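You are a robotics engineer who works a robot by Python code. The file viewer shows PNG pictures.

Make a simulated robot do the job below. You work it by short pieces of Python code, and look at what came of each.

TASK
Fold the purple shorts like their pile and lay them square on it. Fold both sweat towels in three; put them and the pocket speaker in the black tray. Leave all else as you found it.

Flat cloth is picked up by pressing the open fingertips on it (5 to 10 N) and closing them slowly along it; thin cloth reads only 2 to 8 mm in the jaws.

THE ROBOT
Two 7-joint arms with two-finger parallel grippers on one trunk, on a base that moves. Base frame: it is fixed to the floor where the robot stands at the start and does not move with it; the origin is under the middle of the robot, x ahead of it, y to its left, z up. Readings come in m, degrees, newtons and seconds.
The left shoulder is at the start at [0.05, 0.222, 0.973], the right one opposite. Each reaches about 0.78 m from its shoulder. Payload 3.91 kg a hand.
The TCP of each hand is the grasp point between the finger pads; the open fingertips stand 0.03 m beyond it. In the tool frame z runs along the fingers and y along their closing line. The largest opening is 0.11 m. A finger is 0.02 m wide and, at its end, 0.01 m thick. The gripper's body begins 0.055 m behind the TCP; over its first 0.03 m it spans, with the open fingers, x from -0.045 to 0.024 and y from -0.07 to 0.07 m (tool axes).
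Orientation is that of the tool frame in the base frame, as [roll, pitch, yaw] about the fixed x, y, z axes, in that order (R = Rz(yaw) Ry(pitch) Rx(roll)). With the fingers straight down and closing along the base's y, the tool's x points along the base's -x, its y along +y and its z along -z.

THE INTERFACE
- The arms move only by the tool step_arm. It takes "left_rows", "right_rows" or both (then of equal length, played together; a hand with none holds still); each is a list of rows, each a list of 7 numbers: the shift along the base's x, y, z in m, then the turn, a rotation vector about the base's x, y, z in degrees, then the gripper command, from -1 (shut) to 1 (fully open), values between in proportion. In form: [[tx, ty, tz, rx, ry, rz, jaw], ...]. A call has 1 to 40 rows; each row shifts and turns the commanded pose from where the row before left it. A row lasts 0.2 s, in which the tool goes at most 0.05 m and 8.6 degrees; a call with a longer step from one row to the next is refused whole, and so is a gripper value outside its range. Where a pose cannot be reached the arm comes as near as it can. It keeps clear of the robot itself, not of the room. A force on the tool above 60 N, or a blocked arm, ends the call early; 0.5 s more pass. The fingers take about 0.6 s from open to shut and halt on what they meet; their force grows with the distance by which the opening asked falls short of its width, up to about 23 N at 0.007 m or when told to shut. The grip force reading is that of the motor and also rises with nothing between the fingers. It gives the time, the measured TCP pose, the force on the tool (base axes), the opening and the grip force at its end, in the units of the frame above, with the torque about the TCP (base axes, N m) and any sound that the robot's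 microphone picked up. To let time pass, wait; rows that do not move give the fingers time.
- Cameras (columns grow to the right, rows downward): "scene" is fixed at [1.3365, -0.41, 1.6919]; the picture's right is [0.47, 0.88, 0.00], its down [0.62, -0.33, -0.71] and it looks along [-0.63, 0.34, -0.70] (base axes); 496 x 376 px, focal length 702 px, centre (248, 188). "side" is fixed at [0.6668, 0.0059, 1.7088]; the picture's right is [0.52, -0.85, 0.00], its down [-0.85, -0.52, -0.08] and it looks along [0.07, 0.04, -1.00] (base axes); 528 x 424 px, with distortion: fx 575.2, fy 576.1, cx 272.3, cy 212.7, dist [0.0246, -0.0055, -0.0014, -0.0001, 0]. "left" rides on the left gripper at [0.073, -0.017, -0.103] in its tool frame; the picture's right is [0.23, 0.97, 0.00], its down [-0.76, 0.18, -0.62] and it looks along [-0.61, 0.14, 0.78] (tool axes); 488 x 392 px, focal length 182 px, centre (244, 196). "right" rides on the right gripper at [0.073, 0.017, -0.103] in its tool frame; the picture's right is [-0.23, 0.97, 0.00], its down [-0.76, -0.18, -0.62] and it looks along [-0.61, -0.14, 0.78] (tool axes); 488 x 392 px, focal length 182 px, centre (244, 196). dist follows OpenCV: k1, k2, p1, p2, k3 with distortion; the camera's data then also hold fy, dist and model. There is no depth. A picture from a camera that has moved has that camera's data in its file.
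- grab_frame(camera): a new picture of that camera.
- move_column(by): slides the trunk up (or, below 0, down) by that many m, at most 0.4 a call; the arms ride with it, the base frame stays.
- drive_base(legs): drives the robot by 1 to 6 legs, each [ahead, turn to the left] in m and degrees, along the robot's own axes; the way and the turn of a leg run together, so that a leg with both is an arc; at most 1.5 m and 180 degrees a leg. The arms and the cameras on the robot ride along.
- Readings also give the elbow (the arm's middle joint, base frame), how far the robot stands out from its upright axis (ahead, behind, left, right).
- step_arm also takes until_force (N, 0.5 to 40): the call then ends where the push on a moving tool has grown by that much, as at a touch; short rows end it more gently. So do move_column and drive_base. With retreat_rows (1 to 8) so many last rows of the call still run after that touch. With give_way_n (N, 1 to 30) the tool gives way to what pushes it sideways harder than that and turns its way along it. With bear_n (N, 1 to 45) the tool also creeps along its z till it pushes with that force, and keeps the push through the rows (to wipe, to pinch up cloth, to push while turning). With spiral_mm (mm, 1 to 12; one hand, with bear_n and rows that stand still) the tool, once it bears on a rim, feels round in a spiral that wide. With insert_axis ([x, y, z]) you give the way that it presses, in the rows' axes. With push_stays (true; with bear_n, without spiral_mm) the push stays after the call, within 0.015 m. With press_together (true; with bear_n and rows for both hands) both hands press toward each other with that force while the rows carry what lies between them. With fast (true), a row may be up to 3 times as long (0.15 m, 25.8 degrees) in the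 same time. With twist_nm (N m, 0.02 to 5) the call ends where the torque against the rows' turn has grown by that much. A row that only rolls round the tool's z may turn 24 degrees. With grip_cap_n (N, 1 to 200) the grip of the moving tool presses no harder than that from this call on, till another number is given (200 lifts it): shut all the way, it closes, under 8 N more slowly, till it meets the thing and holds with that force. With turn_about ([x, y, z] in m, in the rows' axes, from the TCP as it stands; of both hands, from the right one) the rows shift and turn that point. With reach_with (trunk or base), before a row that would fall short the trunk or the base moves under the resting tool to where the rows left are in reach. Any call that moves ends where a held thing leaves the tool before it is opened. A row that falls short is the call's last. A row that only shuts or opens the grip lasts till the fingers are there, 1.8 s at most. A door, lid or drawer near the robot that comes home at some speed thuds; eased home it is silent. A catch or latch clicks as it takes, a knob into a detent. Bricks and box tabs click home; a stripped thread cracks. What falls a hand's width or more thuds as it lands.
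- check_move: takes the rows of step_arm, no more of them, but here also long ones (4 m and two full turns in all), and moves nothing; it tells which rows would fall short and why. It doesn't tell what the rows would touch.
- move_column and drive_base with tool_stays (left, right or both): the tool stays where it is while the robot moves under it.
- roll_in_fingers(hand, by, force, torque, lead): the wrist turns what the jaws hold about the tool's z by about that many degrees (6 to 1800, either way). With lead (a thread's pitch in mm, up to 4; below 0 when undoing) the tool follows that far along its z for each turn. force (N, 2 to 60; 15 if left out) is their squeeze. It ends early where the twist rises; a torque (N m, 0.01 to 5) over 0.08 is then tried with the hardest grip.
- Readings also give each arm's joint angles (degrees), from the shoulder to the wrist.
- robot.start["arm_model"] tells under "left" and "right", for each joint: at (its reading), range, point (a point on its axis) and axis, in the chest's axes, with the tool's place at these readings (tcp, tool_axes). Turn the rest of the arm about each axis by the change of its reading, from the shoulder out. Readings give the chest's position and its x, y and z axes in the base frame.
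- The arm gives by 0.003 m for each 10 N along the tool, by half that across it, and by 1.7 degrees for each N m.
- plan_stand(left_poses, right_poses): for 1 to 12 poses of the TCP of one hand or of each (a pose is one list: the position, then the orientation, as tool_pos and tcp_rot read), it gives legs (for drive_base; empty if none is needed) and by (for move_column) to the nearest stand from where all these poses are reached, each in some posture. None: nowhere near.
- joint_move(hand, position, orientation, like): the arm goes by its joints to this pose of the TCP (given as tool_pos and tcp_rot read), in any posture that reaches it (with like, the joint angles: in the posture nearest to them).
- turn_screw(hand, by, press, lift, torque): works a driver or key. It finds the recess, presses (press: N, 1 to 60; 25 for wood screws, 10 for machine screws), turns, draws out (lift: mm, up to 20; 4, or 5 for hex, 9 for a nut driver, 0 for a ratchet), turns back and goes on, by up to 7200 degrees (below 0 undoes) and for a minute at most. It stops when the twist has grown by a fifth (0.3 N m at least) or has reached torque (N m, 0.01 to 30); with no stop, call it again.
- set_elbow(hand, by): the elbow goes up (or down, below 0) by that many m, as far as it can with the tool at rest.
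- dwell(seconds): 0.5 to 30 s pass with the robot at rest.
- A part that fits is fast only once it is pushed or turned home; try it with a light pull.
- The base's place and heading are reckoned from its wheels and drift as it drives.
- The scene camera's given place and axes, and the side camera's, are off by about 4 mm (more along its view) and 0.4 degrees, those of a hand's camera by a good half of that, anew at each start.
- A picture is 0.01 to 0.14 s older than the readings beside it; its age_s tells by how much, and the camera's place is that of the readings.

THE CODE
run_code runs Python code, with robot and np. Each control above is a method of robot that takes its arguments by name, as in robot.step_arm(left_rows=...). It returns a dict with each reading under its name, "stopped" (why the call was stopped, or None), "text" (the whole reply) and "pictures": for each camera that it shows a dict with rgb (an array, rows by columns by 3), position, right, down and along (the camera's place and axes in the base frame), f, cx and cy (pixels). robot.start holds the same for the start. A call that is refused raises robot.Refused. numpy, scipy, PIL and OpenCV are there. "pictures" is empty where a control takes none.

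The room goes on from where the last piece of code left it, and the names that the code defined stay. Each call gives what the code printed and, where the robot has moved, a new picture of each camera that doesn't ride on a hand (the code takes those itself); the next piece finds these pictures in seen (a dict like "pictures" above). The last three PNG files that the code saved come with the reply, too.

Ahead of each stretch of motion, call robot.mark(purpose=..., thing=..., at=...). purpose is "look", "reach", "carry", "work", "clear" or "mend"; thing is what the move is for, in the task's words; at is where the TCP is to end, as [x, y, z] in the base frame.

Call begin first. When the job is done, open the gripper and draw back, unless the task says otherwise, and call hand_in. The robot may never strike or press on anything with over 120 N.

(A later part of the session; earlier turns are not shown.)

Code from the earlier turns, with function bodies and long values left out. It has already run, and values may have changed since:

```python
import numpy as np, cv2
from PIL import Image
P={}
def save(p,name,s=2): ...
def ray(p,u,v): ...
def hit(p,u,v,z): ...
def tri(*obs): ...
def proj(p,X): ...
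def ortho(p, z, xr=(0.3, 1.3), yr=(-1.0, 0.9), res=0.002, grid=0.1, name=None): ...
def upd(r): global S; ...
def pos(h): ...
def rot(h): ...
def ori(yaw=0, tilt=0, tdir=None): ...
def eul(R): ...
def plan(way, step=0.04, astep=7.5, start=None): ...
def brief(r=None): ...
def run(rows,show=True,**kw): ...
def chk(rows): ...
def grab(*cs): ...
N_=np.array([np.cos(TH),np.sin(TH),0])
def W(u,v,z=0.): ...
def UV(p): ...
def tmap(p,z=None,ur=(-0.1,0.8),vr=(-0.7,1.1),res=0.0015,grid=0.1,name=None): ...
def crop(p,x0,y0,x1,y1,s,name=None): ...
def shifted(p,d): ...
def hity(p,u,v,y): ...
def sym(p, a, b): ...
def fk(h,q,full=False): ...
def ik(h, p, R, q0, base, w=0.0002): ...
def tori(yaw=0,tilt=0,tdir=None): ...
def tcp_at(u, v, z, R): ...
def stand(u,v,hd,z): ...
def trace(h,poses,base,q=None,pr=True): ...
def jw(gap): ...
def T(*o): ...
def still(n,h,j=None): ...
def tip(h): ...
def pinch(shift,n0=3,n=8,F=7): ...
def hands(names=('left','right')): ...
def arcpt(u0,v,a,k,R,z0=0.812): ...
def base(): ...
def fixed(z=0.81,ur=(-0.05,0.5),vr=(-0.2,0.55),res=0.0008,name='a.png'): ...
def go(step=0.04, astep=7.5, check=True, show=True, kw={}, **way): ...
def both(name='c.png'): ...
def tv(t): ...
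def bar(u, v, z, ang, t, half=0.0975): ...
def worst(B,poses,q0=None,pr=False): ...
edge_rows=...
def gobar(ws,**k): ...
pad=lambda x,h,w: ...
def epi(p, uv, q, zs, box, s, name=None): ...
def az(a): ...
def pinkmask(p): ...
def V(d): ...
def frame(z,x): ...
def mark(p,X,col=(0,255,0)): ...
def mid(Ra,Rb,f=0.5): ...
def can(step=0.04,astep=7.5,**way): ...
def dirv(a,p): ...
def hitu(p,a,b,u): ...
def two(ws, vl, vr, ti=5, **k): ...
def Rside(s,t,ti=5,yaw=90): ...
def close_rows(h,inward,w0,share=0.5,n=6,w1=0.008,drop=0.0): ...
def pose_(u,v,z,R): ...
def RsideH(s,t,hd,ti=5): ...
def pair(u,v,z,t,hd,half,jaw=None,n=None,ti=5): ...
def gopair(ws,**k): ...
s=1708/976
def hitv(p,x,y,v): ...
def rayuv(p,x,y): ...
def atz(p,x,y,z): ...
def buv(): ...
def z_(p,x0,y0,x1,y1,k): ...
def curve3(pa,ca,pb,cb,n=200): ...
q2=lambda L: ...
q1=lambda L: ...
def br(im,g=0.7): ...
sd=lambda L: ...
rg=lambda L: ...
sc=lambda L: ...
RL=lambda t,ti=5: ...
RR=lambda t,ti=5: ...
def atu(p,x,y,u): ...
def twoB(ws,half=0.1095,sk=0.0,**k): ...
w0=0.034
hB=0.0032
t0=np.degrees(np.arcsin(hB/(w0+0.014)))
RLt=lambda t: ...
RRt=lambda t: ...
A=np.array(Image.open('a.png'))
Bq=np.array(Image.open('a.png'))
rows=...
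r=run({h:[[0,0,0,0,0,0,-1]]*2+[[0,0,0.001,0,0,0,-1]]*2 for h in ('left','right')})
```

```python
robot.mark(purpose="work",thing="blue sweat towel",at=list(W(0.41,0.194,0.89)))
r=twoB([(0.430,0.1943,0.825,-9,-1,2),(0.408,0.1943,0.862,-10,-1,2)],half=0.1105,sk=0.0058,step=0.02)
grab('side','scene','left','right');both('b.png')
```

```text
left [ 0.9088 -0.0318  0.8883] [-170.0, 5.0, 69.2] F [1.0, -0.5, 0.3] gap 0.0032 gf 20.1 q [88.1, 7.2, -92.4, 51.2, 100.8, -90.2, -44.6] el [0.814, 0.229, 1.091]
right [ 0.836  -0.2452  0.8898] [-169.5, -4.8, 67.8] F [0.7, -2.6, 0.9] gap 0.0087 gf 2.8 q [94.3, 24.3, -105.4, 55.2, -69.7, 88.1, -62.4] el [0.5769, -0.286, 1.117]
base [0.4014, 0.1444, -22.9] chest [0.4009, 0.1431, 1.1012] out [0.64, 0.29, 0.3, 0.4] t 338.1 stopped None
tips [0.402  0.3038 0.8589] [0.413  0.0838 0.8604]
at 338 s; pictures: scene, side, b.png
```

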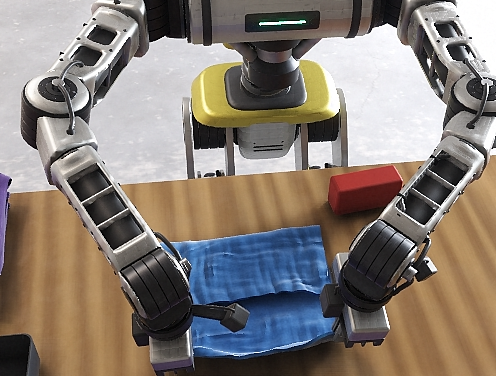

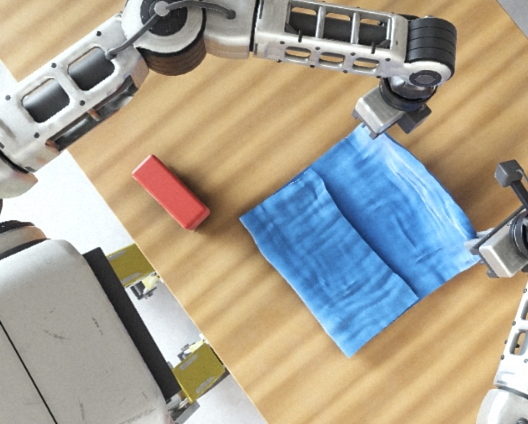

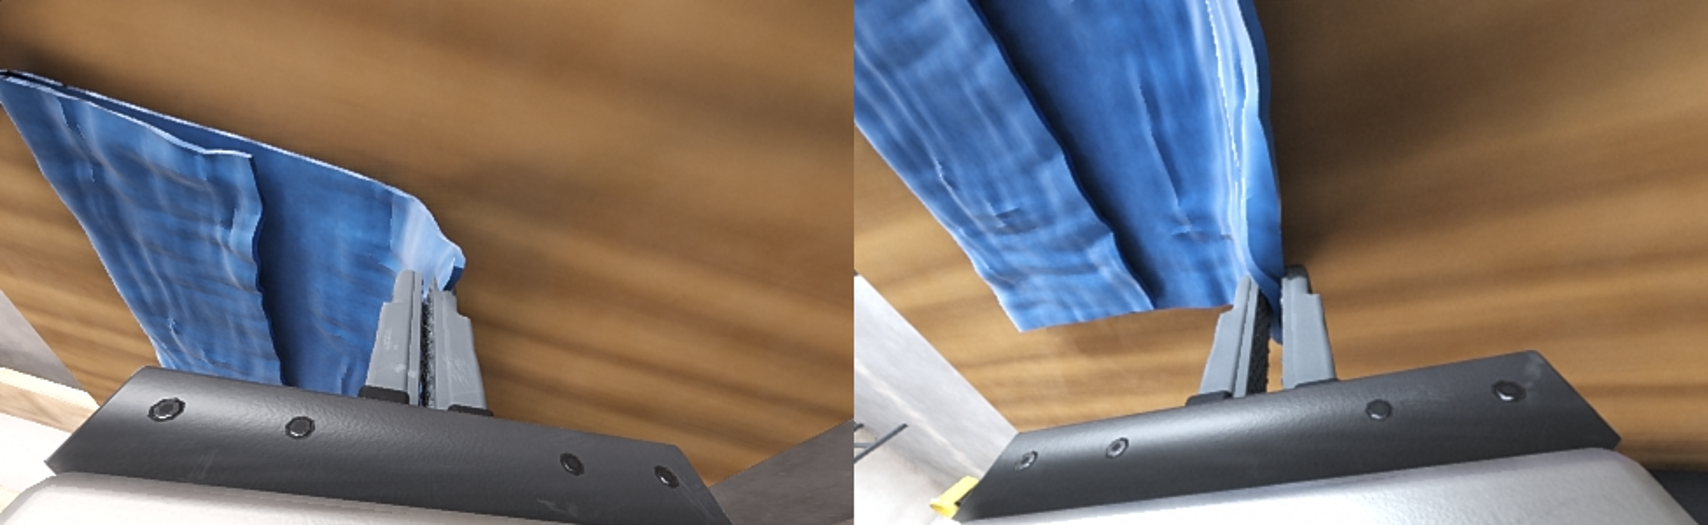

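```python
print('near L',atz(P['left'],1/s,76/s,0.806).round(3),'hem L',atz(P['left'],252/s,153/s,0.815).round(3),'near R',atz(P['right'],(1018-854)/s,330/s,0.806).round(3),'hem R',atz(P['right'],(1152-854)/s,310/s,0.813).round(3))
robot.mark(purpose="work",thing="blue sweat towel",at=list(W(0.175,0.192,0.858)))
r=twoB([(0.375,0.194,0.896,-4),(0.338,0.193,0.912,6)],half=0.1105,sk=0.0058,step=0.02,show=False)
r=upd(robot.drive_base(legs=[[-0.075,0]]));print(buv(),tip('left'),tip('right'))
r=twoB([(0.228,0.192,0.878,22),(0.195,0.191,0.838,34)],half=0.1105,sk=0.0058,step=0.016,astep=6)
grab('side','scene','left','right');both('b.png')
fixed(0.812,(0.05,0.42),(-0.05,0.5),0.0008)
```

```text
near L [0.144 0.32  0.806] hem L [0.293 0.325 0.815] near R [0.146 0.052 0.806] hem R [0.299 0.059 0.813]
tips [0.3315 0.3035 0.9115] [0.3435 0.0827 0.9122]
(-0.204, 0.282, -1.0, 1.1016) [0.2562 0.3054 0.9117] [0.2684 0.0843 0.9126]
left [0.6903 0.0522 0.8628] [146.0, 4.1, 65.5] F [0.1, -0.7, 0.3] gap 0.0029 gf 20.3 q [90.5, 21.6, -108.6, 127.1, 45.0, -82.8, 23.2] el [0.76, 0.332, 1.098]
right [ 0.6171 -0.1618  0.8634] [146.1, -4.1, 71.2] F [0.4, -1.9, -0.3] gap 0.0087 gf 3.1 q [93.7, 62.8, -114.6, 137.0, -139.6, 63.6, -4.0] el [0.332, -0.347, 1.103]
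base [0.3317, 0.1717, -22.7] chest [0.3309, 0.1723, 1.1015] out [0.42, 0.29, 0.38, 0.54] t 344.3 stopped None
tips [0.1897 0.3011 0.838 ] [0.2008 0.0805 0.8386]
at 344 s; pictures: scene, side, b.png, a.png
```

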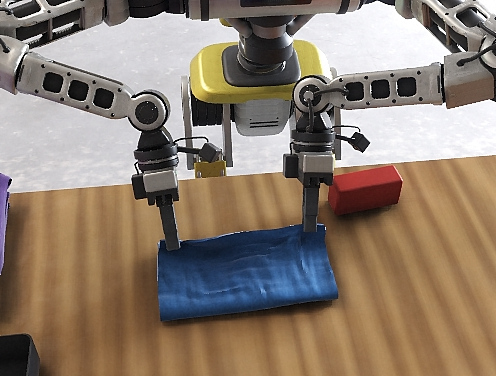

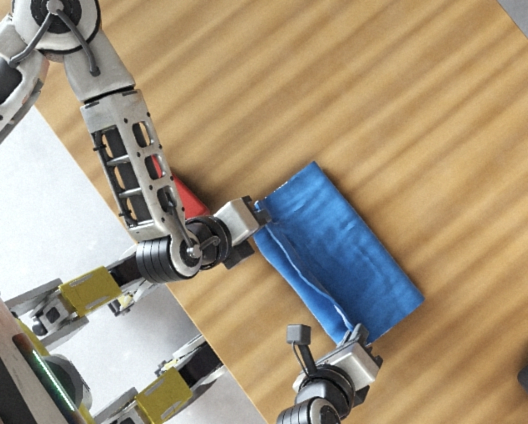

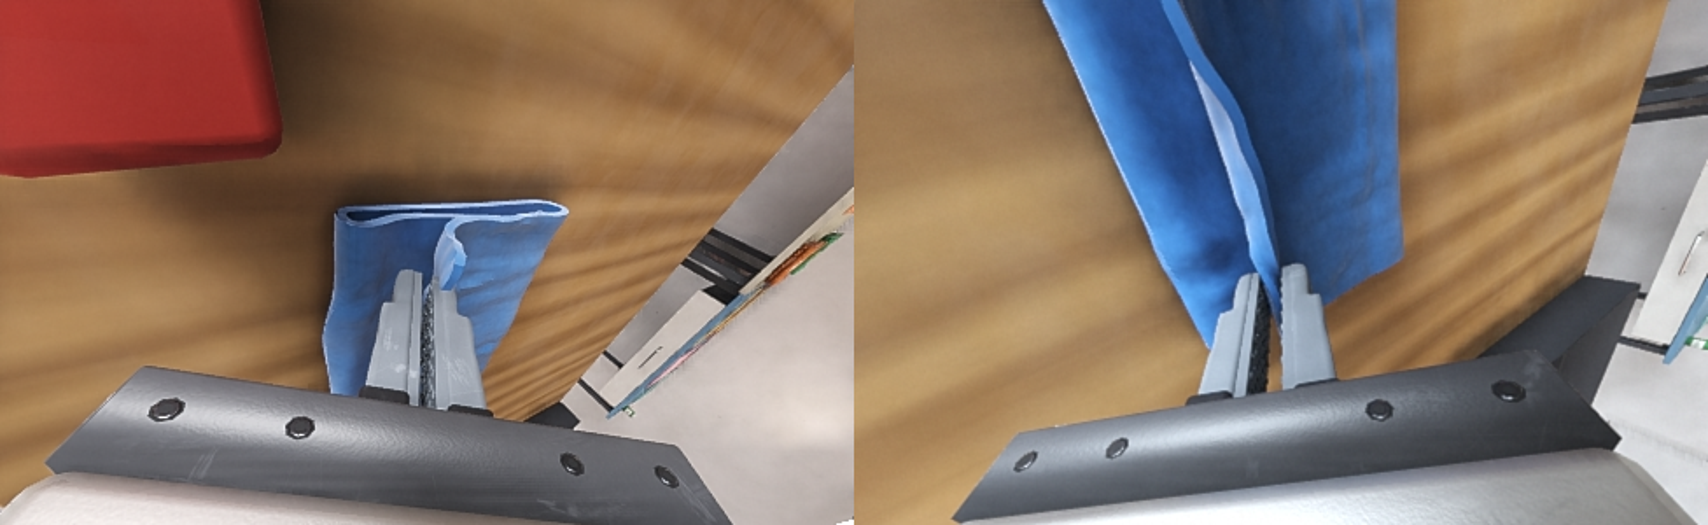

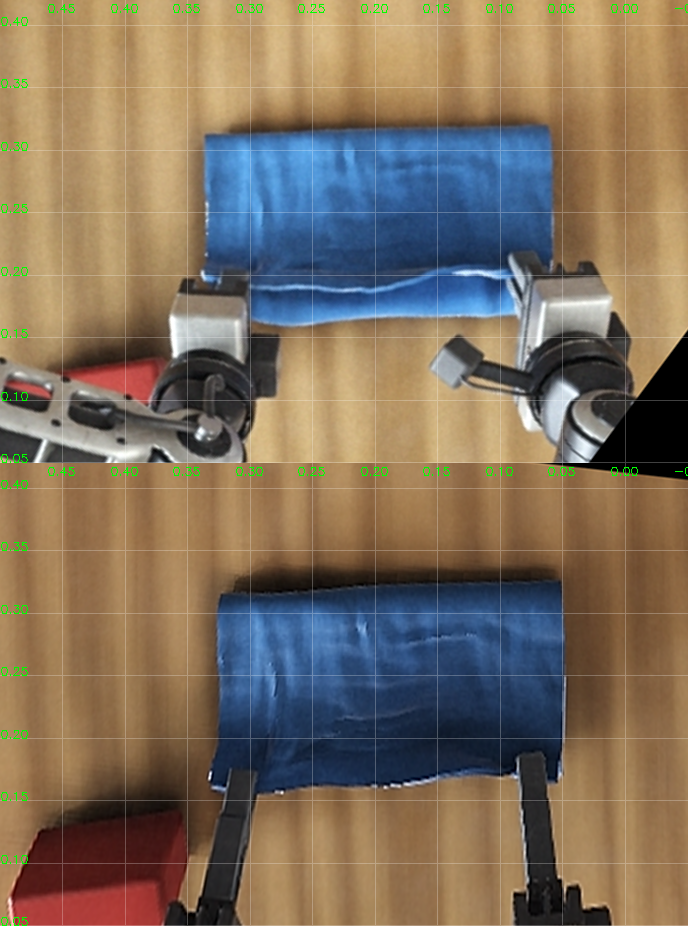

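```python
print(atz(P['left'],336/s,212/s,0.806).round(3),atz(P['left'],568/s,208/s,0.81).round(3),atz(P['right'],(1210-854)/s,343/s,0.806).round(3),atz(P['right'],(1402-854)/s,258/s,0.81).round(3))
robot.mark(purpose="work",thing="blue sweat towel",at=list(W(0.16,0.191,0.853)))
r=twoB([(0.182,0.191,0.829,35,-1,2)],half=0.1105,sk=0.004,show=False)
robot.mark(purpose="clear",thing="blue sweat towel",at=list(W(0.14,0.191,0.885)))
r=twoB([(0.176,0.191,0.829,31,jw(0.02),3),(0.158,0.191,0.826,21,jw(0.022),3),(0.138,0.191,0.824,12,jw(0.024),3),(0.135,0.191,0.85,9,jw(0.04),2)],half=0.1105,sk=0.004)
grab('side','scene','left','right');both('b.png')
fixed(0.812,(0.05,0.42),(-0.05,0.5),0.0008)
```

```text
[0.157 0.326 0.806] [0.317 0.328 0.81 ] [0.167 0.055 0.806] [0.318 0.049 0.81 ]
tips [0.1781 0.3015 0.8291] [0.1857 0.0814 0.8289]
left [0.6469 0.0702 0.8807] [170.7, 4.7, 67.6] F [1.5, -2.3, -0.4] gap 0.04 gf 0.1 q [92.4, 24.5, -99.6, 124.3, 76.8, -78.8, 12.4] el [0.761, 0.347, 1.111]
right [ 0.5711 -0.1446  0.8793] [171.1, -5.2, 69.1] F [0.3, -1.0, -0.2] gap 0.0406 gf 0.1 q [103.4, 61.7, -113.4, 133.5, -100.3, 69.3, -18.7] el [0.335, -0.346, 1.131]
base [0.3317, 0.1717, -22.7] chest [0.331, 0.1724, 1.1022] out [0.39, 0.29, 0.39, 0.54] t 347.9 stopped None
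tips [0.1309 0.3019 0.8512] [0.1397 0.0796 0.8498]
at 348 s; pictures: scene, side, b.png, a.png
```

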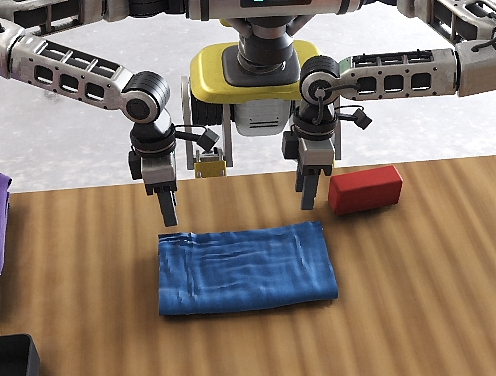

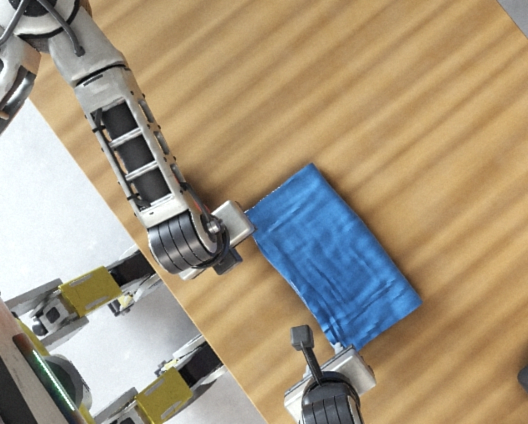

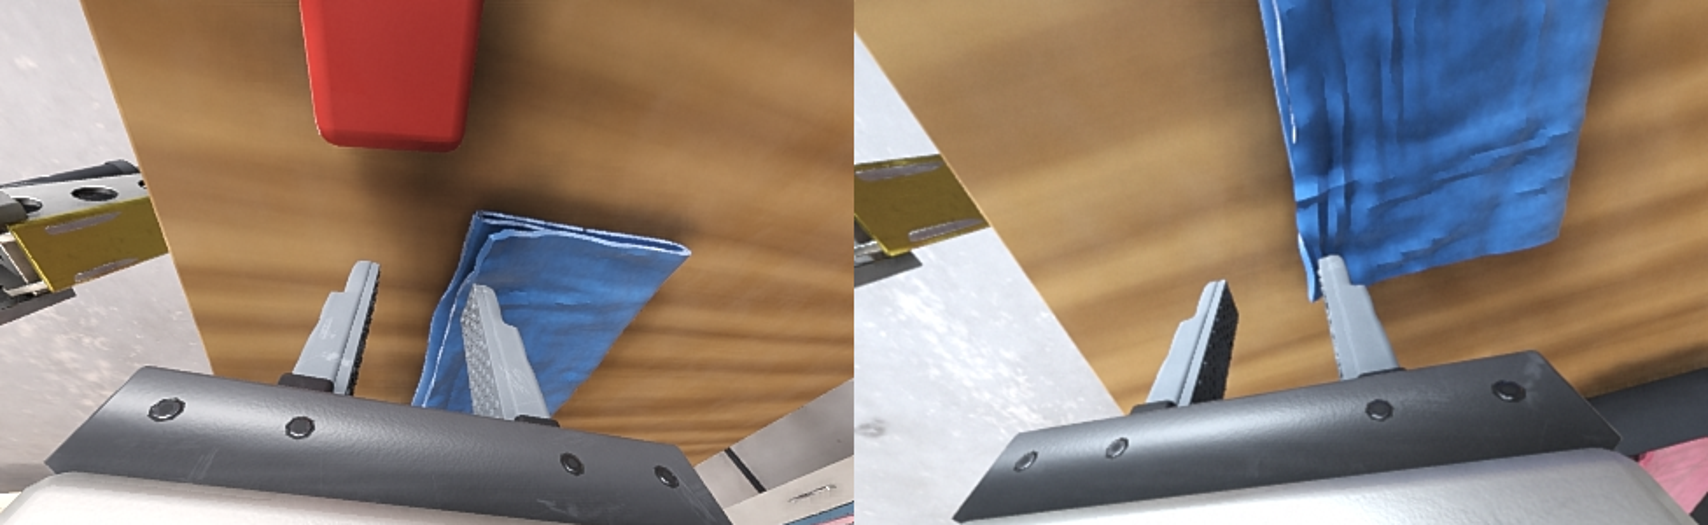

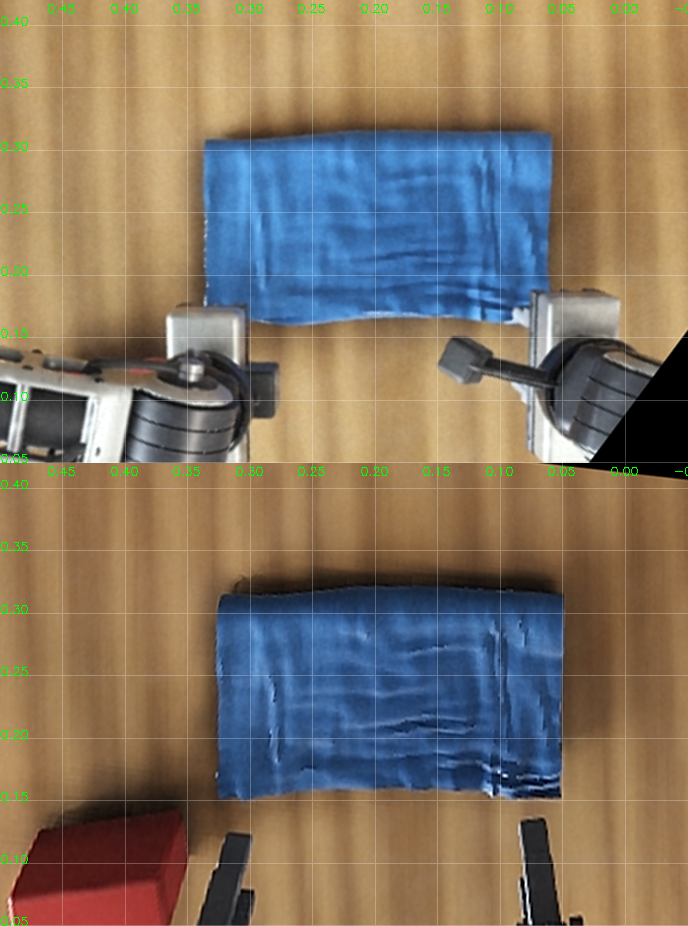

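```python
print(atz(P['left'],478/s,213/s,0.806).round(3),atz(P['left'],455/s,270/s,0.806).round(3),atz(P['left'],690/s,251/s,0.81).round(3),atz(P['right'],(1310-854)/s,300/s,0.815).round(3),atz(P['right'],(1297-854)/s,220/s,0.81).round(3),atz(P['right'],(1560-854)/s,238/s,0.81).round(3))
w0=0.045;hB=0.009
t0=np.degrees(np.arcsin(hB/(w0+0.014)))
RLt=lambda t:Rside(1,t,5,-90);RRt=lambda t:Rside(-1,t,5,90)
robot.mark(purpose="reach",thing="blue sweat towel",at=list(W(0.17,0.19,0.838)))
r=go(left=[((0.166,0.300,0.842),RLt(t0),jw(w0),2),((0.171,0.300,0.826),None,None,2)],right=[((0.167,0.080,0.842),RRt(t0),jw(w0),2),((0.172,0.080,0.826),None,None,2)])
grab('left','right');both('b.png')
tmap(P['left'],0.808,(0.11,0.23),(0.24,0.36),0.00022,0.01,'a.png');A=np.array(Image.open('a.png'))
tmap(P['right'],0.808,(0.11,0.23),(0.02,0.14),0.00022,0.01,'a.png');Bq=np.array(Image.open('a.png'))
Image.fromarray(np.hstack([A,Bq])).save('a.png')
```

```text
[0.161 0.326 0.806] [0.159 0.29  0.806] [0.309 0.329 0.81 ] [0.157 0.054 0.815] [0.159 0.101 0.81 ] [0.319 0.048 0.81 ]
left [0.6835 0.0536 0.8546] [171.4, 5.2, 67.2] F [0.2, -0.6, 0.7] gap 0.0461 gf 0.0 q [89.1, 24.6, -101.1, 115.2, 75.3, -75.2, 3.6] el [0.761, 0.347, 1.094]
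right [ 0.6011 -0.1555  0.8551] [171.2, -4.7, 69.1] F [1.4, -1.4, 0.8] gap 0.0435 gf 0.0 q [99.2, 57.2, -113.7, 125.5, -102.0, 66.4, -21.3] el [0.359, -0.342, 1.123]
base [0.3317, 0.1717, -22.7] chest [0.3309, 0.1722, 1.1022] out [0.42, 0.29, 0.39, 0.53] t 349.3 stopped None
tips [0.1707 0.2997 0.8251] [0.1716 0.0803 0.8256]
at 349 s; pictures: scene, side, b.png, a.png
```

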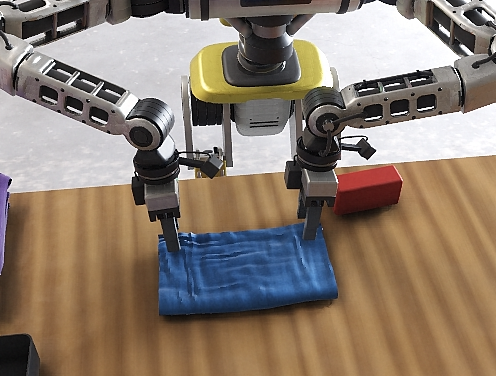

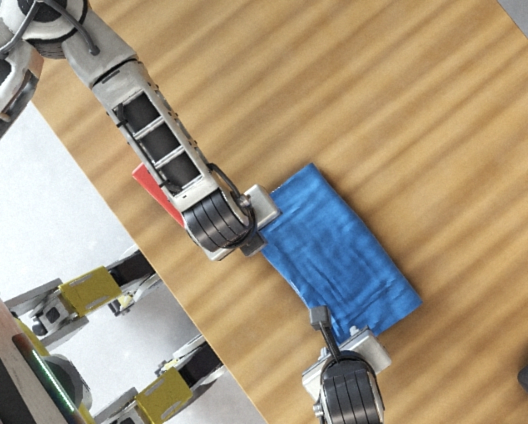

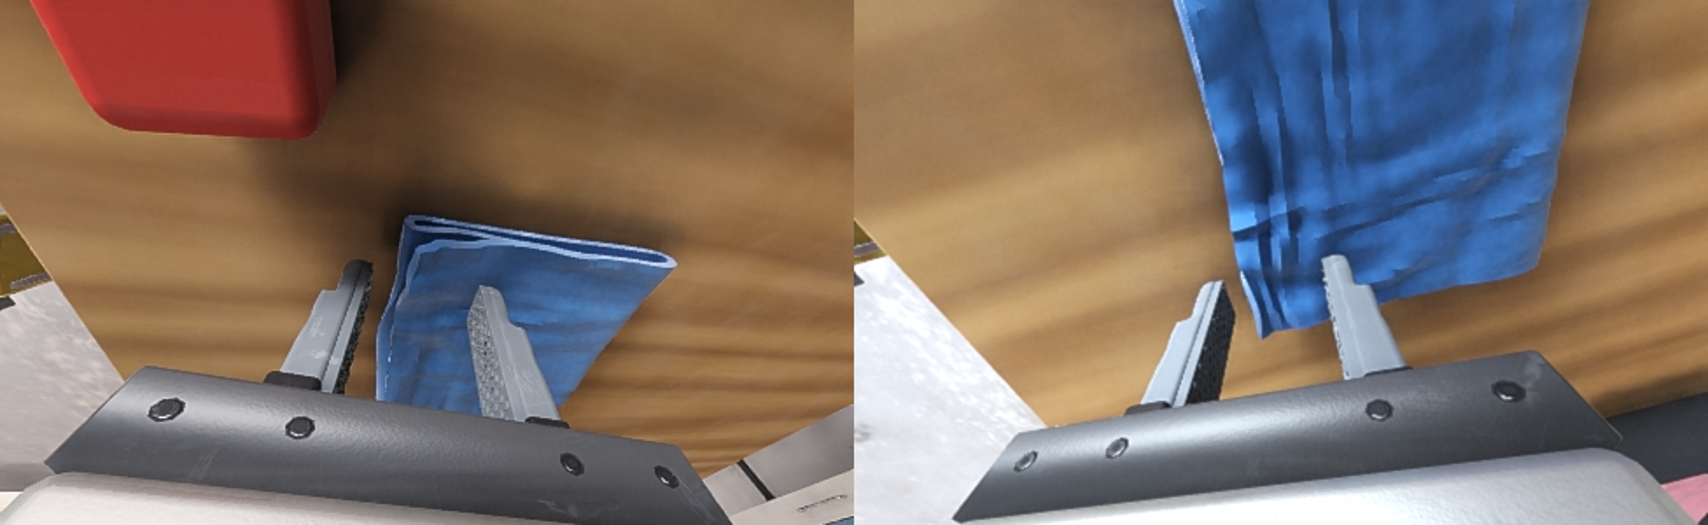

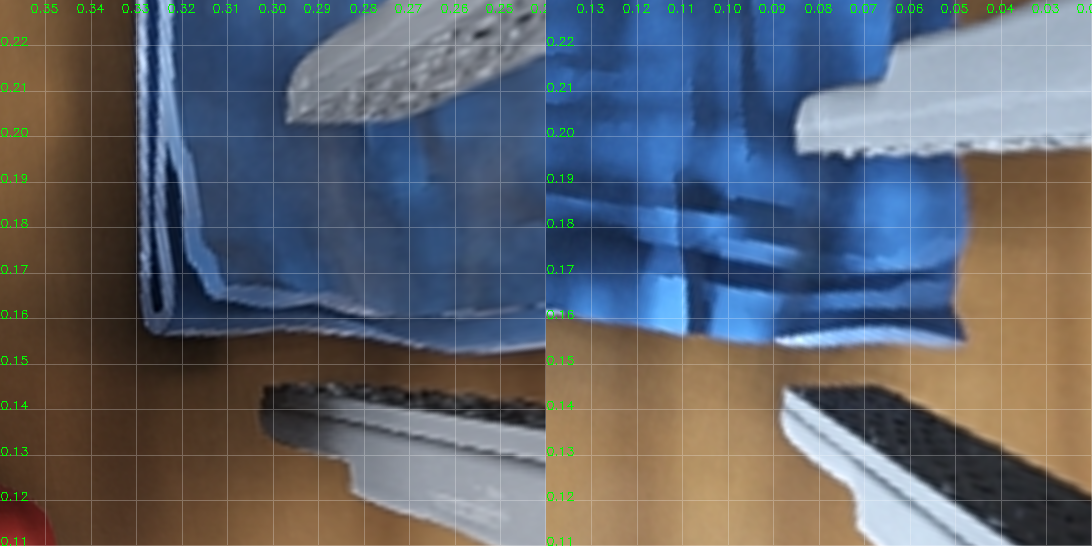

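```python
go(left=[((0.175,0.300,0.809),None,None,2)],right=[((0.175,0.080,0.809),None,None,2)],show=False)
run({h:still(4,h) for h in ('left','right')},bear_n=7,insert_axis=[0,0,-1],show=False)
print(tip('left'),tip('right'))
rows={'left':edge_rows('left',RLt,N_,w0,hB,0.85,8,0.013),'right':edge_rows('right',RRt,N_,w0,hB,0.85,8,0.013)}
run(rows,bear_n=6,insert_axis=[0,0,-1])
print(tip('left'),tip('right'))
grab('side','scene','left','right')
both('b.png')
```

```text
tips [0.1751 0.3002 0.8089] [0.1751 0.0797 0.8094]
[0.1751 0.3003 0.806 ] [0.175  0.0799 0.8071]
left [0.6957 0.0486 0.8368] [160.5, 5.4, 66.2] F [-0.6, -1.2, 7.0] gap 0.0084 gf 20.9 q [87.1, 24.0, -105.1, 118.0, 59.2, -74.3, 10.7] el [0.761, 0.345, 1.083]
right [ 0.6124 -0.1592  0.8378] [160.0, -4.9, 70.2] F [1.4, 0.1, 8.1] gap 0.0081 gf 22.0 q [94.4, 59.0, -114.9, 129.0, -120.8, 61.5, -13.2] el [0.351, -0.344, 1.107]
base [0.3317, 0.1717, -22.7] chest [0.3302, 0.1729, 1.1022] out [0.42, 0.29, 0.39, 0.53] t 353.9 stopped None
[0.1893 0.2994 0.8086] [0.189  0.0813 0.8097]
at 354 s; pictures: scene, side, b.png
```

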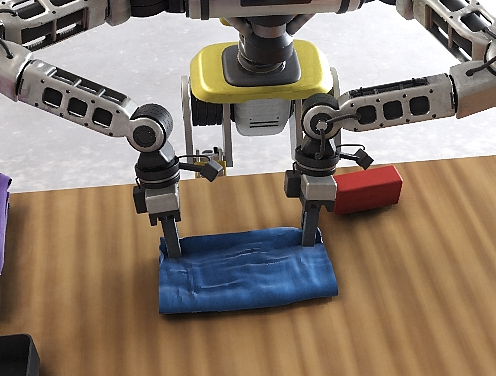

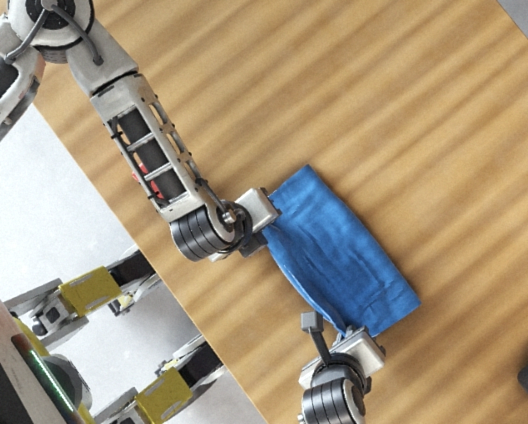

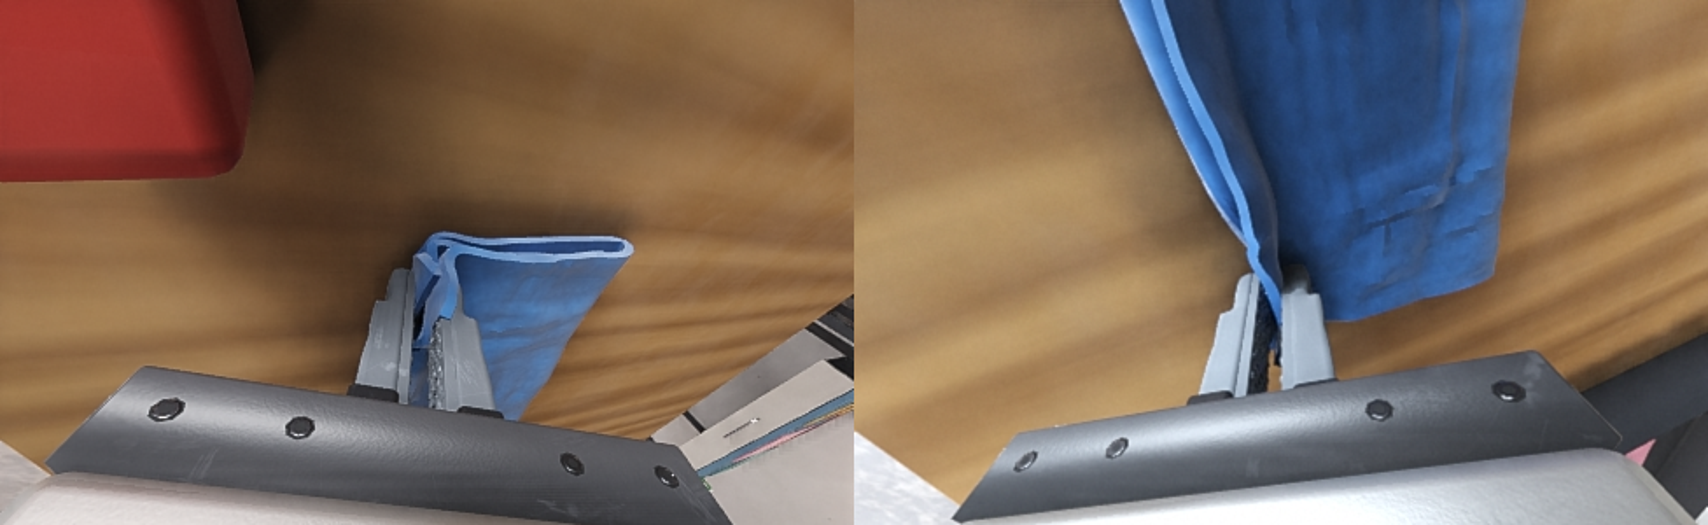

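```python
robot.mark(purpose="carry",thing="blue sweat towel",at=list(W(0.31,0.24,1.07)))
HB=0.1093
r=twoB([(0.205,0.1905,0.86,20),(0.245,0.194,0.925,20),(0.32,0.235,1.04,24)],half=HB,step=0.028)
grab('side','scene','left','right')
both('b.png')
```

```text
left [0.831  0.0432 1.0646] [156.0, 4.1, 66.5] F [-0.7, -2.9, -0.5] gap 0.0081 gf 19.3 q [107.5, 27.9, -87.2, 94.0, 85.9, -86.4, -23.0] el [0.7501, 0.369, 1.184]
right [ 0.7479 -0.1668  1.064 ] [156.2, -4.2, 70.0] F [0.0, -0.7, -0.5] gap 0.007 gf 18.9 q [115.7, 39.7, -98.6, 97.4, -86.6, 78.4, -33.9] el [0.424, -0.298, 1.203]
base [0.3317, 0.1717, -22.7] chest [0.3309, 0.1722, 1.1008] out [0.55, 0.29, 0.4, 0.46] t 356.6 stopped None
tips [0.3193 0.3451 1.0373] [0.3196 0.1239 1.0366]
at 358 s; pictures: scene, side, b.png
```

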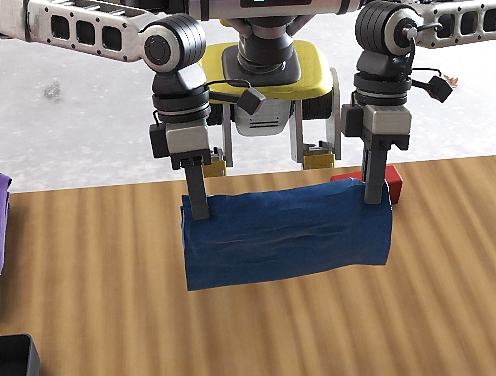

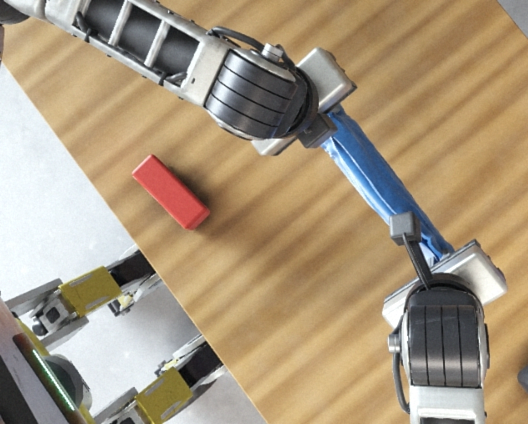

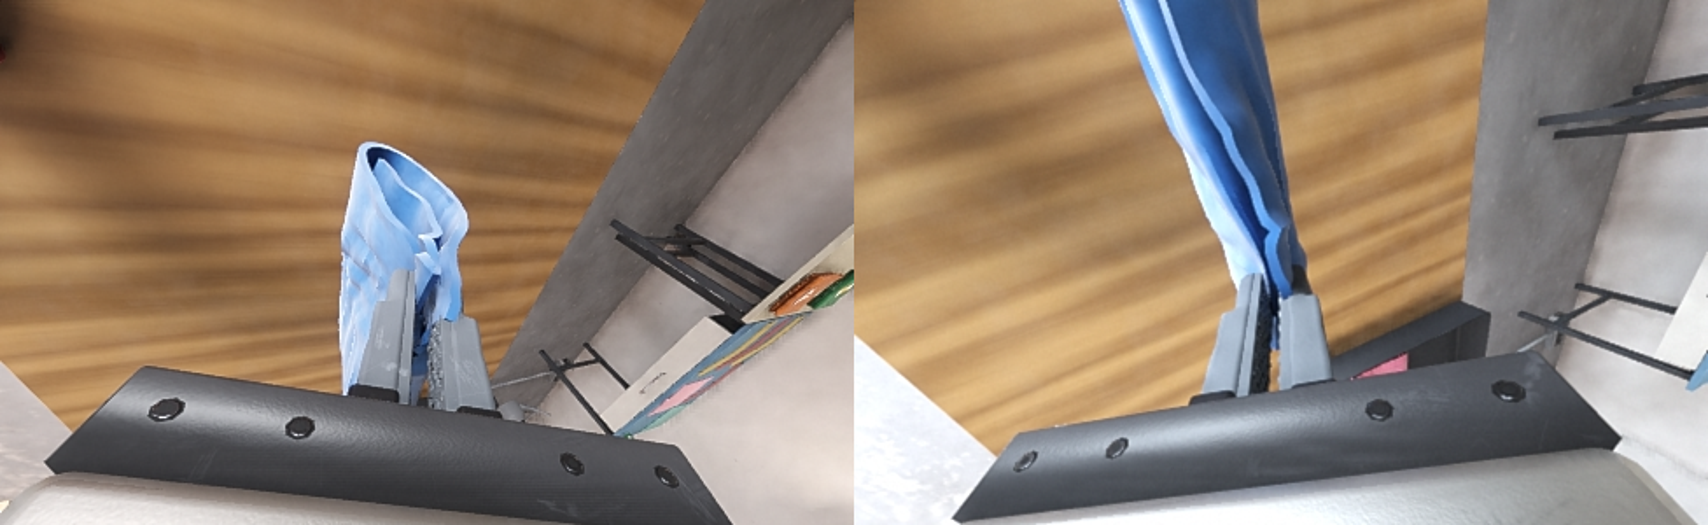

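```python
robot.mark(purpose="carry",thing="blue sweat towel",at=list(W(0.38,-0.26,1.07)))
r=upd(robot.drive_base(legs=[[-0.28,0],[0,-79],[0.25,0],[0.419,80]]))
brief();print(buv(),tip('left'),tip('right'))
grab('side','scene','left','right')
both('b.png')
tmap(P['left'],0.869,(0.25,0.78),(-0.66,0.0),0.0009,0.05,'a.png');A=np.array(Image.open('a.png'))
tmap(P['right'],0.869,(0.25,0.78),(-0.66,0.0),0.0009,0.05,'a.png');Bq=np.array(Image.open('a.png'))
Image.fromarray(np.hstack([A,Bq])).save('a.png')
```

```text
left [ 0.699  -0.4274  1.0644] [155.9, 4.1, 67.2] F [-1.2, -0.7, 0.2] gap 0.0078 gf 19.4 q [107.4, 27.7, -87.1, 94.0, 85.7, -86.6, -22.7] el [0.615, -0.103, 1.183]
right [ 0.618  -0.6371  1.0637] [156.2, -4.4, 70.8] F [2.3, -0.5, 0.4] gap 0.0067 gf 18.6 q [115.5, 39.8, -98.3, 97.4, -86.6, 78.3, -34.0] el [0.296, -0.773, 1.202]
base [0.1998, -0.3036, -22.0] chest [0.198, -0.3027, 1.1008] out [0.55, 0.29, 0.4, 0.46] t 368.0 stopped None
(-0.151, -0.208, -0.3, 1.1008) [ 0.3707 -0.1409  1.0371] [ 0.3728 -0.3608  1.0363]
at 369 s; pictures: scene, side, b.png, a.png
```

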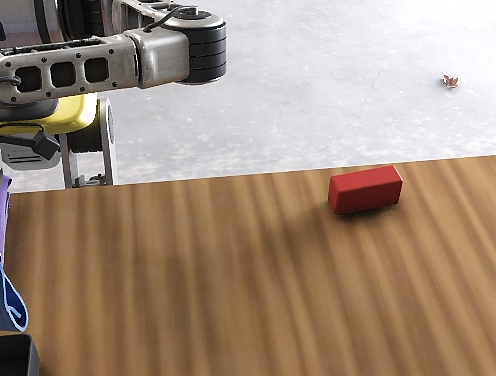

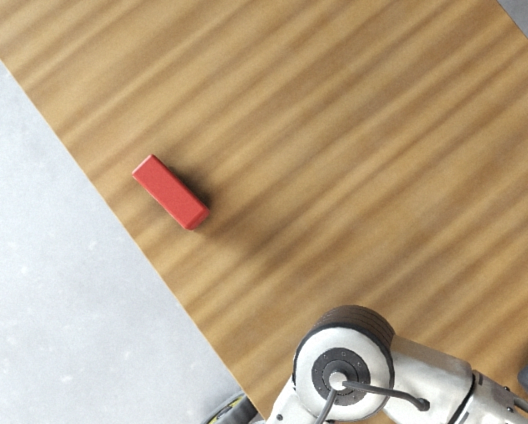

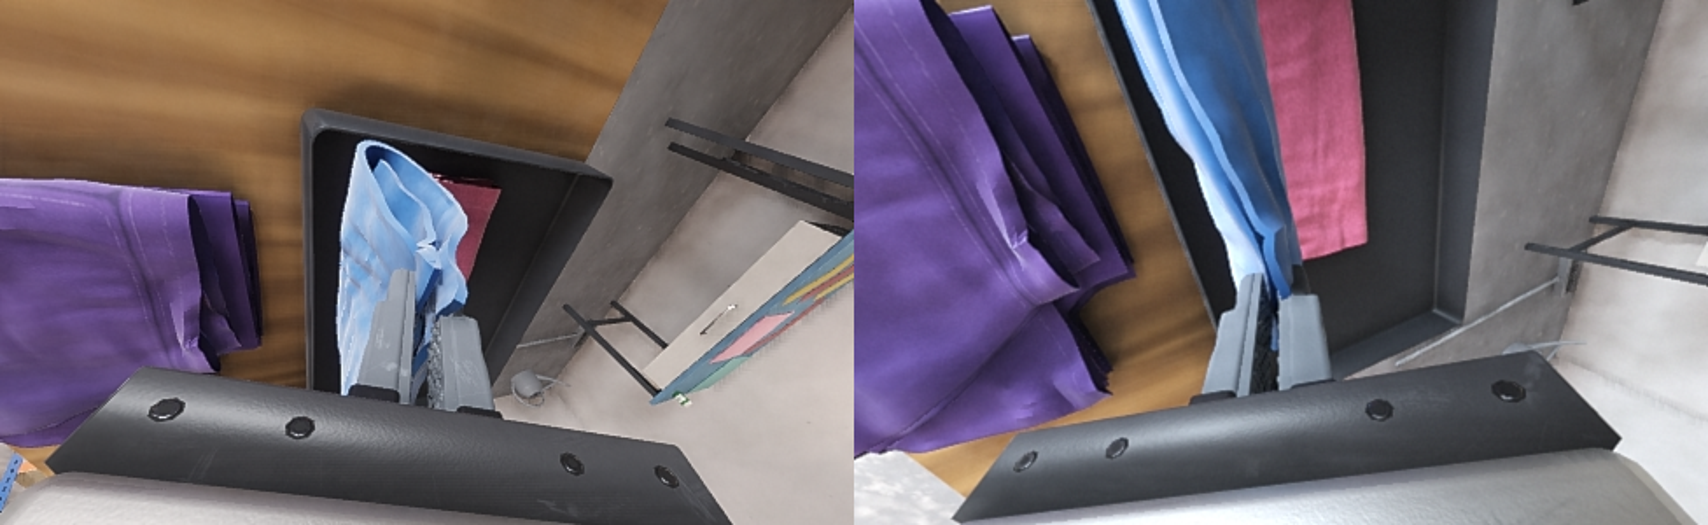

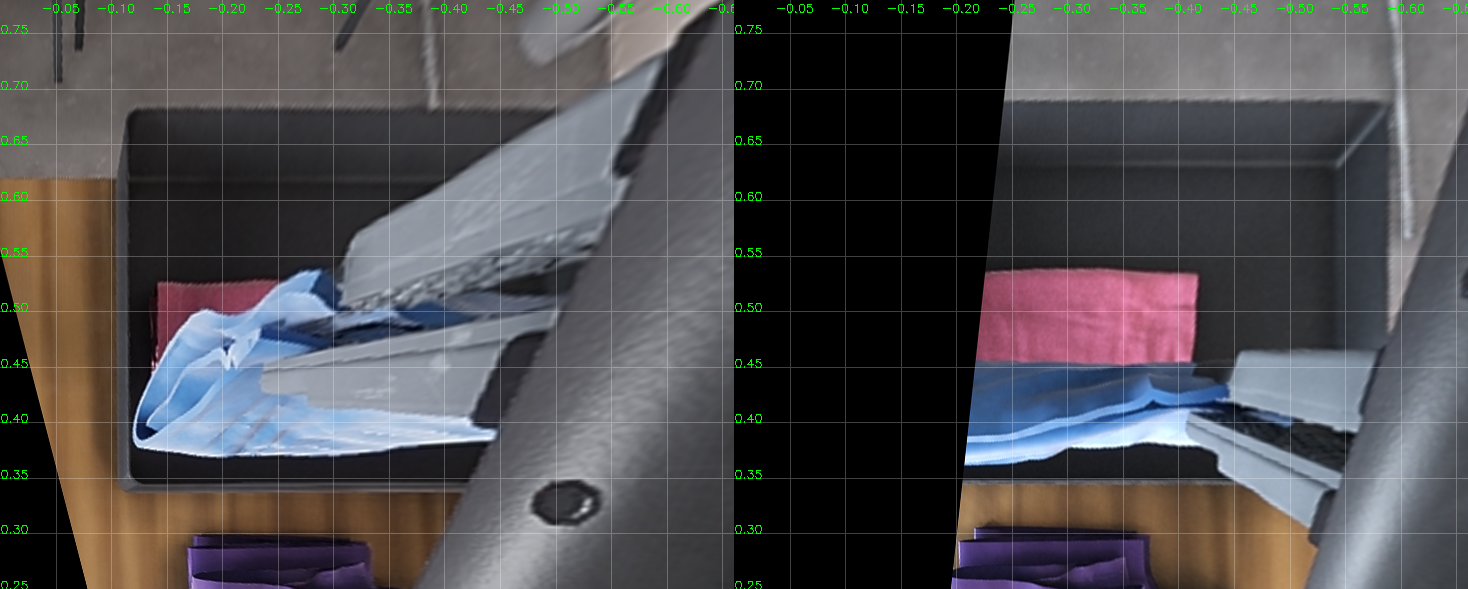

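```python
a1=atz(P['left'],500/s,188/s,0.815);a2=atz(P['right'],(1366-854)/s,245/s,0.815);print(a1,a2)
VC=float((a1[1]+a2[1])/2);print(VC)
robot.mark(purpose="carry",thing="blue sweat towel",at=list(W(0.455,VC,0.865)))
r=twoB([(0.49,-0.275,1.02,35),(0.572,VC,0.975,47),(0.585,VC,0.94,51)],half=0.110,step=0.026)
grab('left','right');both('b.png')
```

```text
[ 0.5689 -0.1571  0.815 ] [ 0.5688 -0.4426  0.815 ]
-0.2998467704407345
left [ 0.8705 -0.548   0.9585] [129.0, 3.3, 64.3] F [-1.3, -1.8, 1.2] gap 0.0078 gf 19.3 q [90.3, 5.3, -96.4, 49.7, 54.5, -48.6, -30.5] el [0.608, -0.222, 1.1]
right [ 0.7872 -0.7572  0.9586] [129.0, -3.2, 72.6] F [1.9, 0.8, -1.7] gap 0.0064 gf 18.1 q [94.5, 29.3, -103.8, 62.5, -113.0, 37.6, -43.6] el [0.36, -0.748, 1.117]
base [0.2, -0.3037, -22.0] chest [0.1982, -0.3028, 1.1007] out [0.75, 0.29, 0.3, 0.42] t 372.0 stopped None
tips [ 0.5856 -0.19    0.9397] [ 0.5856 -0.4097  0.9397]
at 373 s; pictures: scene, side, b.png
```

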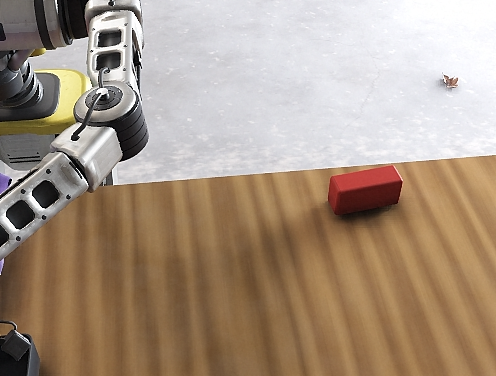

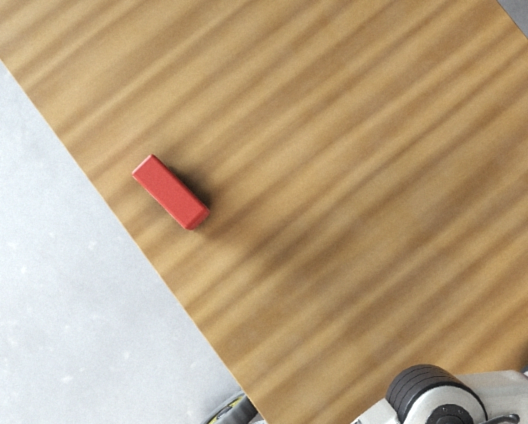

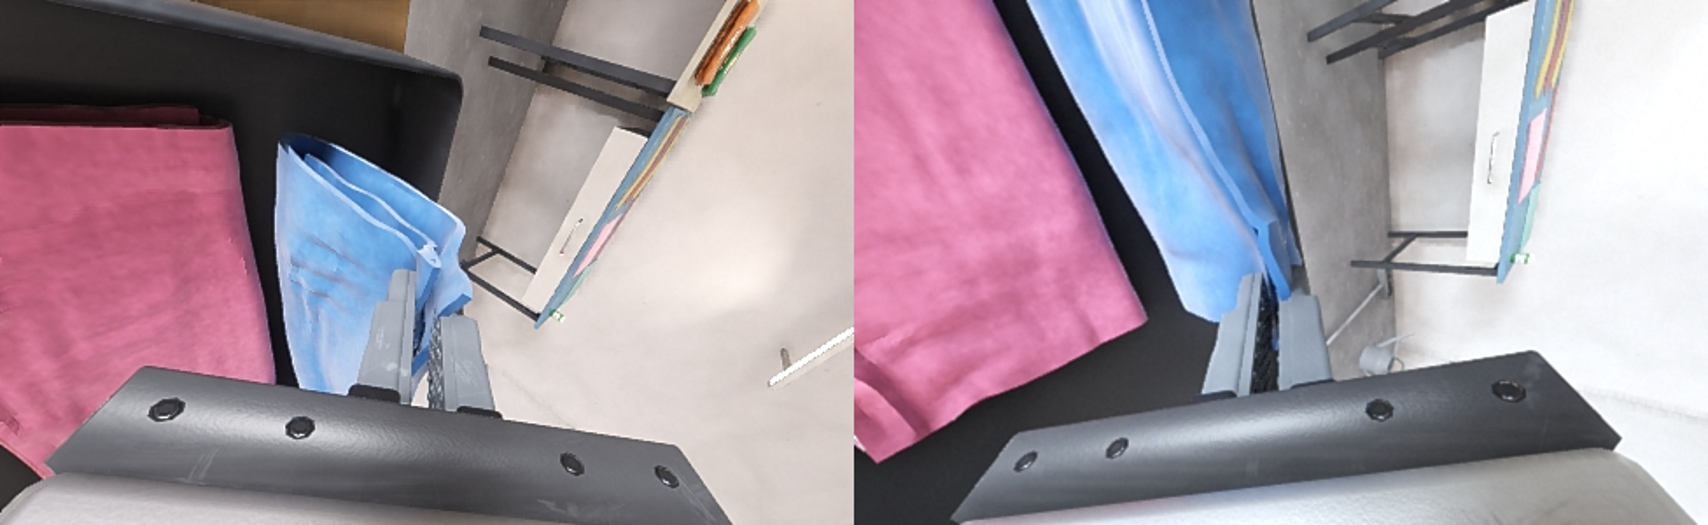

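```python
def atv(p,x,y,v):
    a,d=rayuv(p,x,y);A=UV(a);D=UV(a+d)-A;return A+D*(v-A[1])/D[1]
print(atv(P['left'],285/s,138/s,-0.163),atv(P['right'],(1188-854)/s,312/s,-0.438),atz(P['left'],230/s,125/s,0.815),atz(P['right'],(1146-854)/s,322/s,0.812))
r=twoB([(0.581,VC,0.921,51,None,2),(0.567,VC,0.906,50,None,2),(0.538,VC,0.888,46,None,2),(0.504,VC,0.864,40,None,2),(0.470,VC,0.838,32,None,3)],half=0.110,step=0.028)
grab('left','right');both('b.png')
```

```text
[ 0.5923 -0.163   0.8175] [ 0.5862 -0.438   0.8399] [ 0.5646 -0.1581  0.815 ] [ 0.5655 -0.4398  0.812 ]
left [ 0.7697 -0.5077  0.864 ] [147.7, 4.2, 65.8] F [-1.3, -2.1, 0.6] gap 0.0078 gf 19.3 q [85.8, 14.0, -98.7, 72.6, 60.5, -60.7, -21.6] el [0.62, -0.178, 1.077]
right [ 0.6868 -0.7168  0.8642] [147.7, -4.2, 70.6] F [2.3, 0.0, -0.6] gap 0.0064 gf 18.2 q [91.8, 38.5, -107.5, 83.1, -110.3, 48.7, -35.9] el [0.322, -0.778, 1.103]
base [0.2, -0.3037, -22.0] chest [0.1983, -0.3027, 1.1014] out [0.64, 0.29, 0.34, 0.46] t 375.5 stopped None
tips [ 0.4698 -0.1897  0.8387] [ 0.4701 -0.4096  0.8389]
at 376 s; pictures: scene, side, b.png
```

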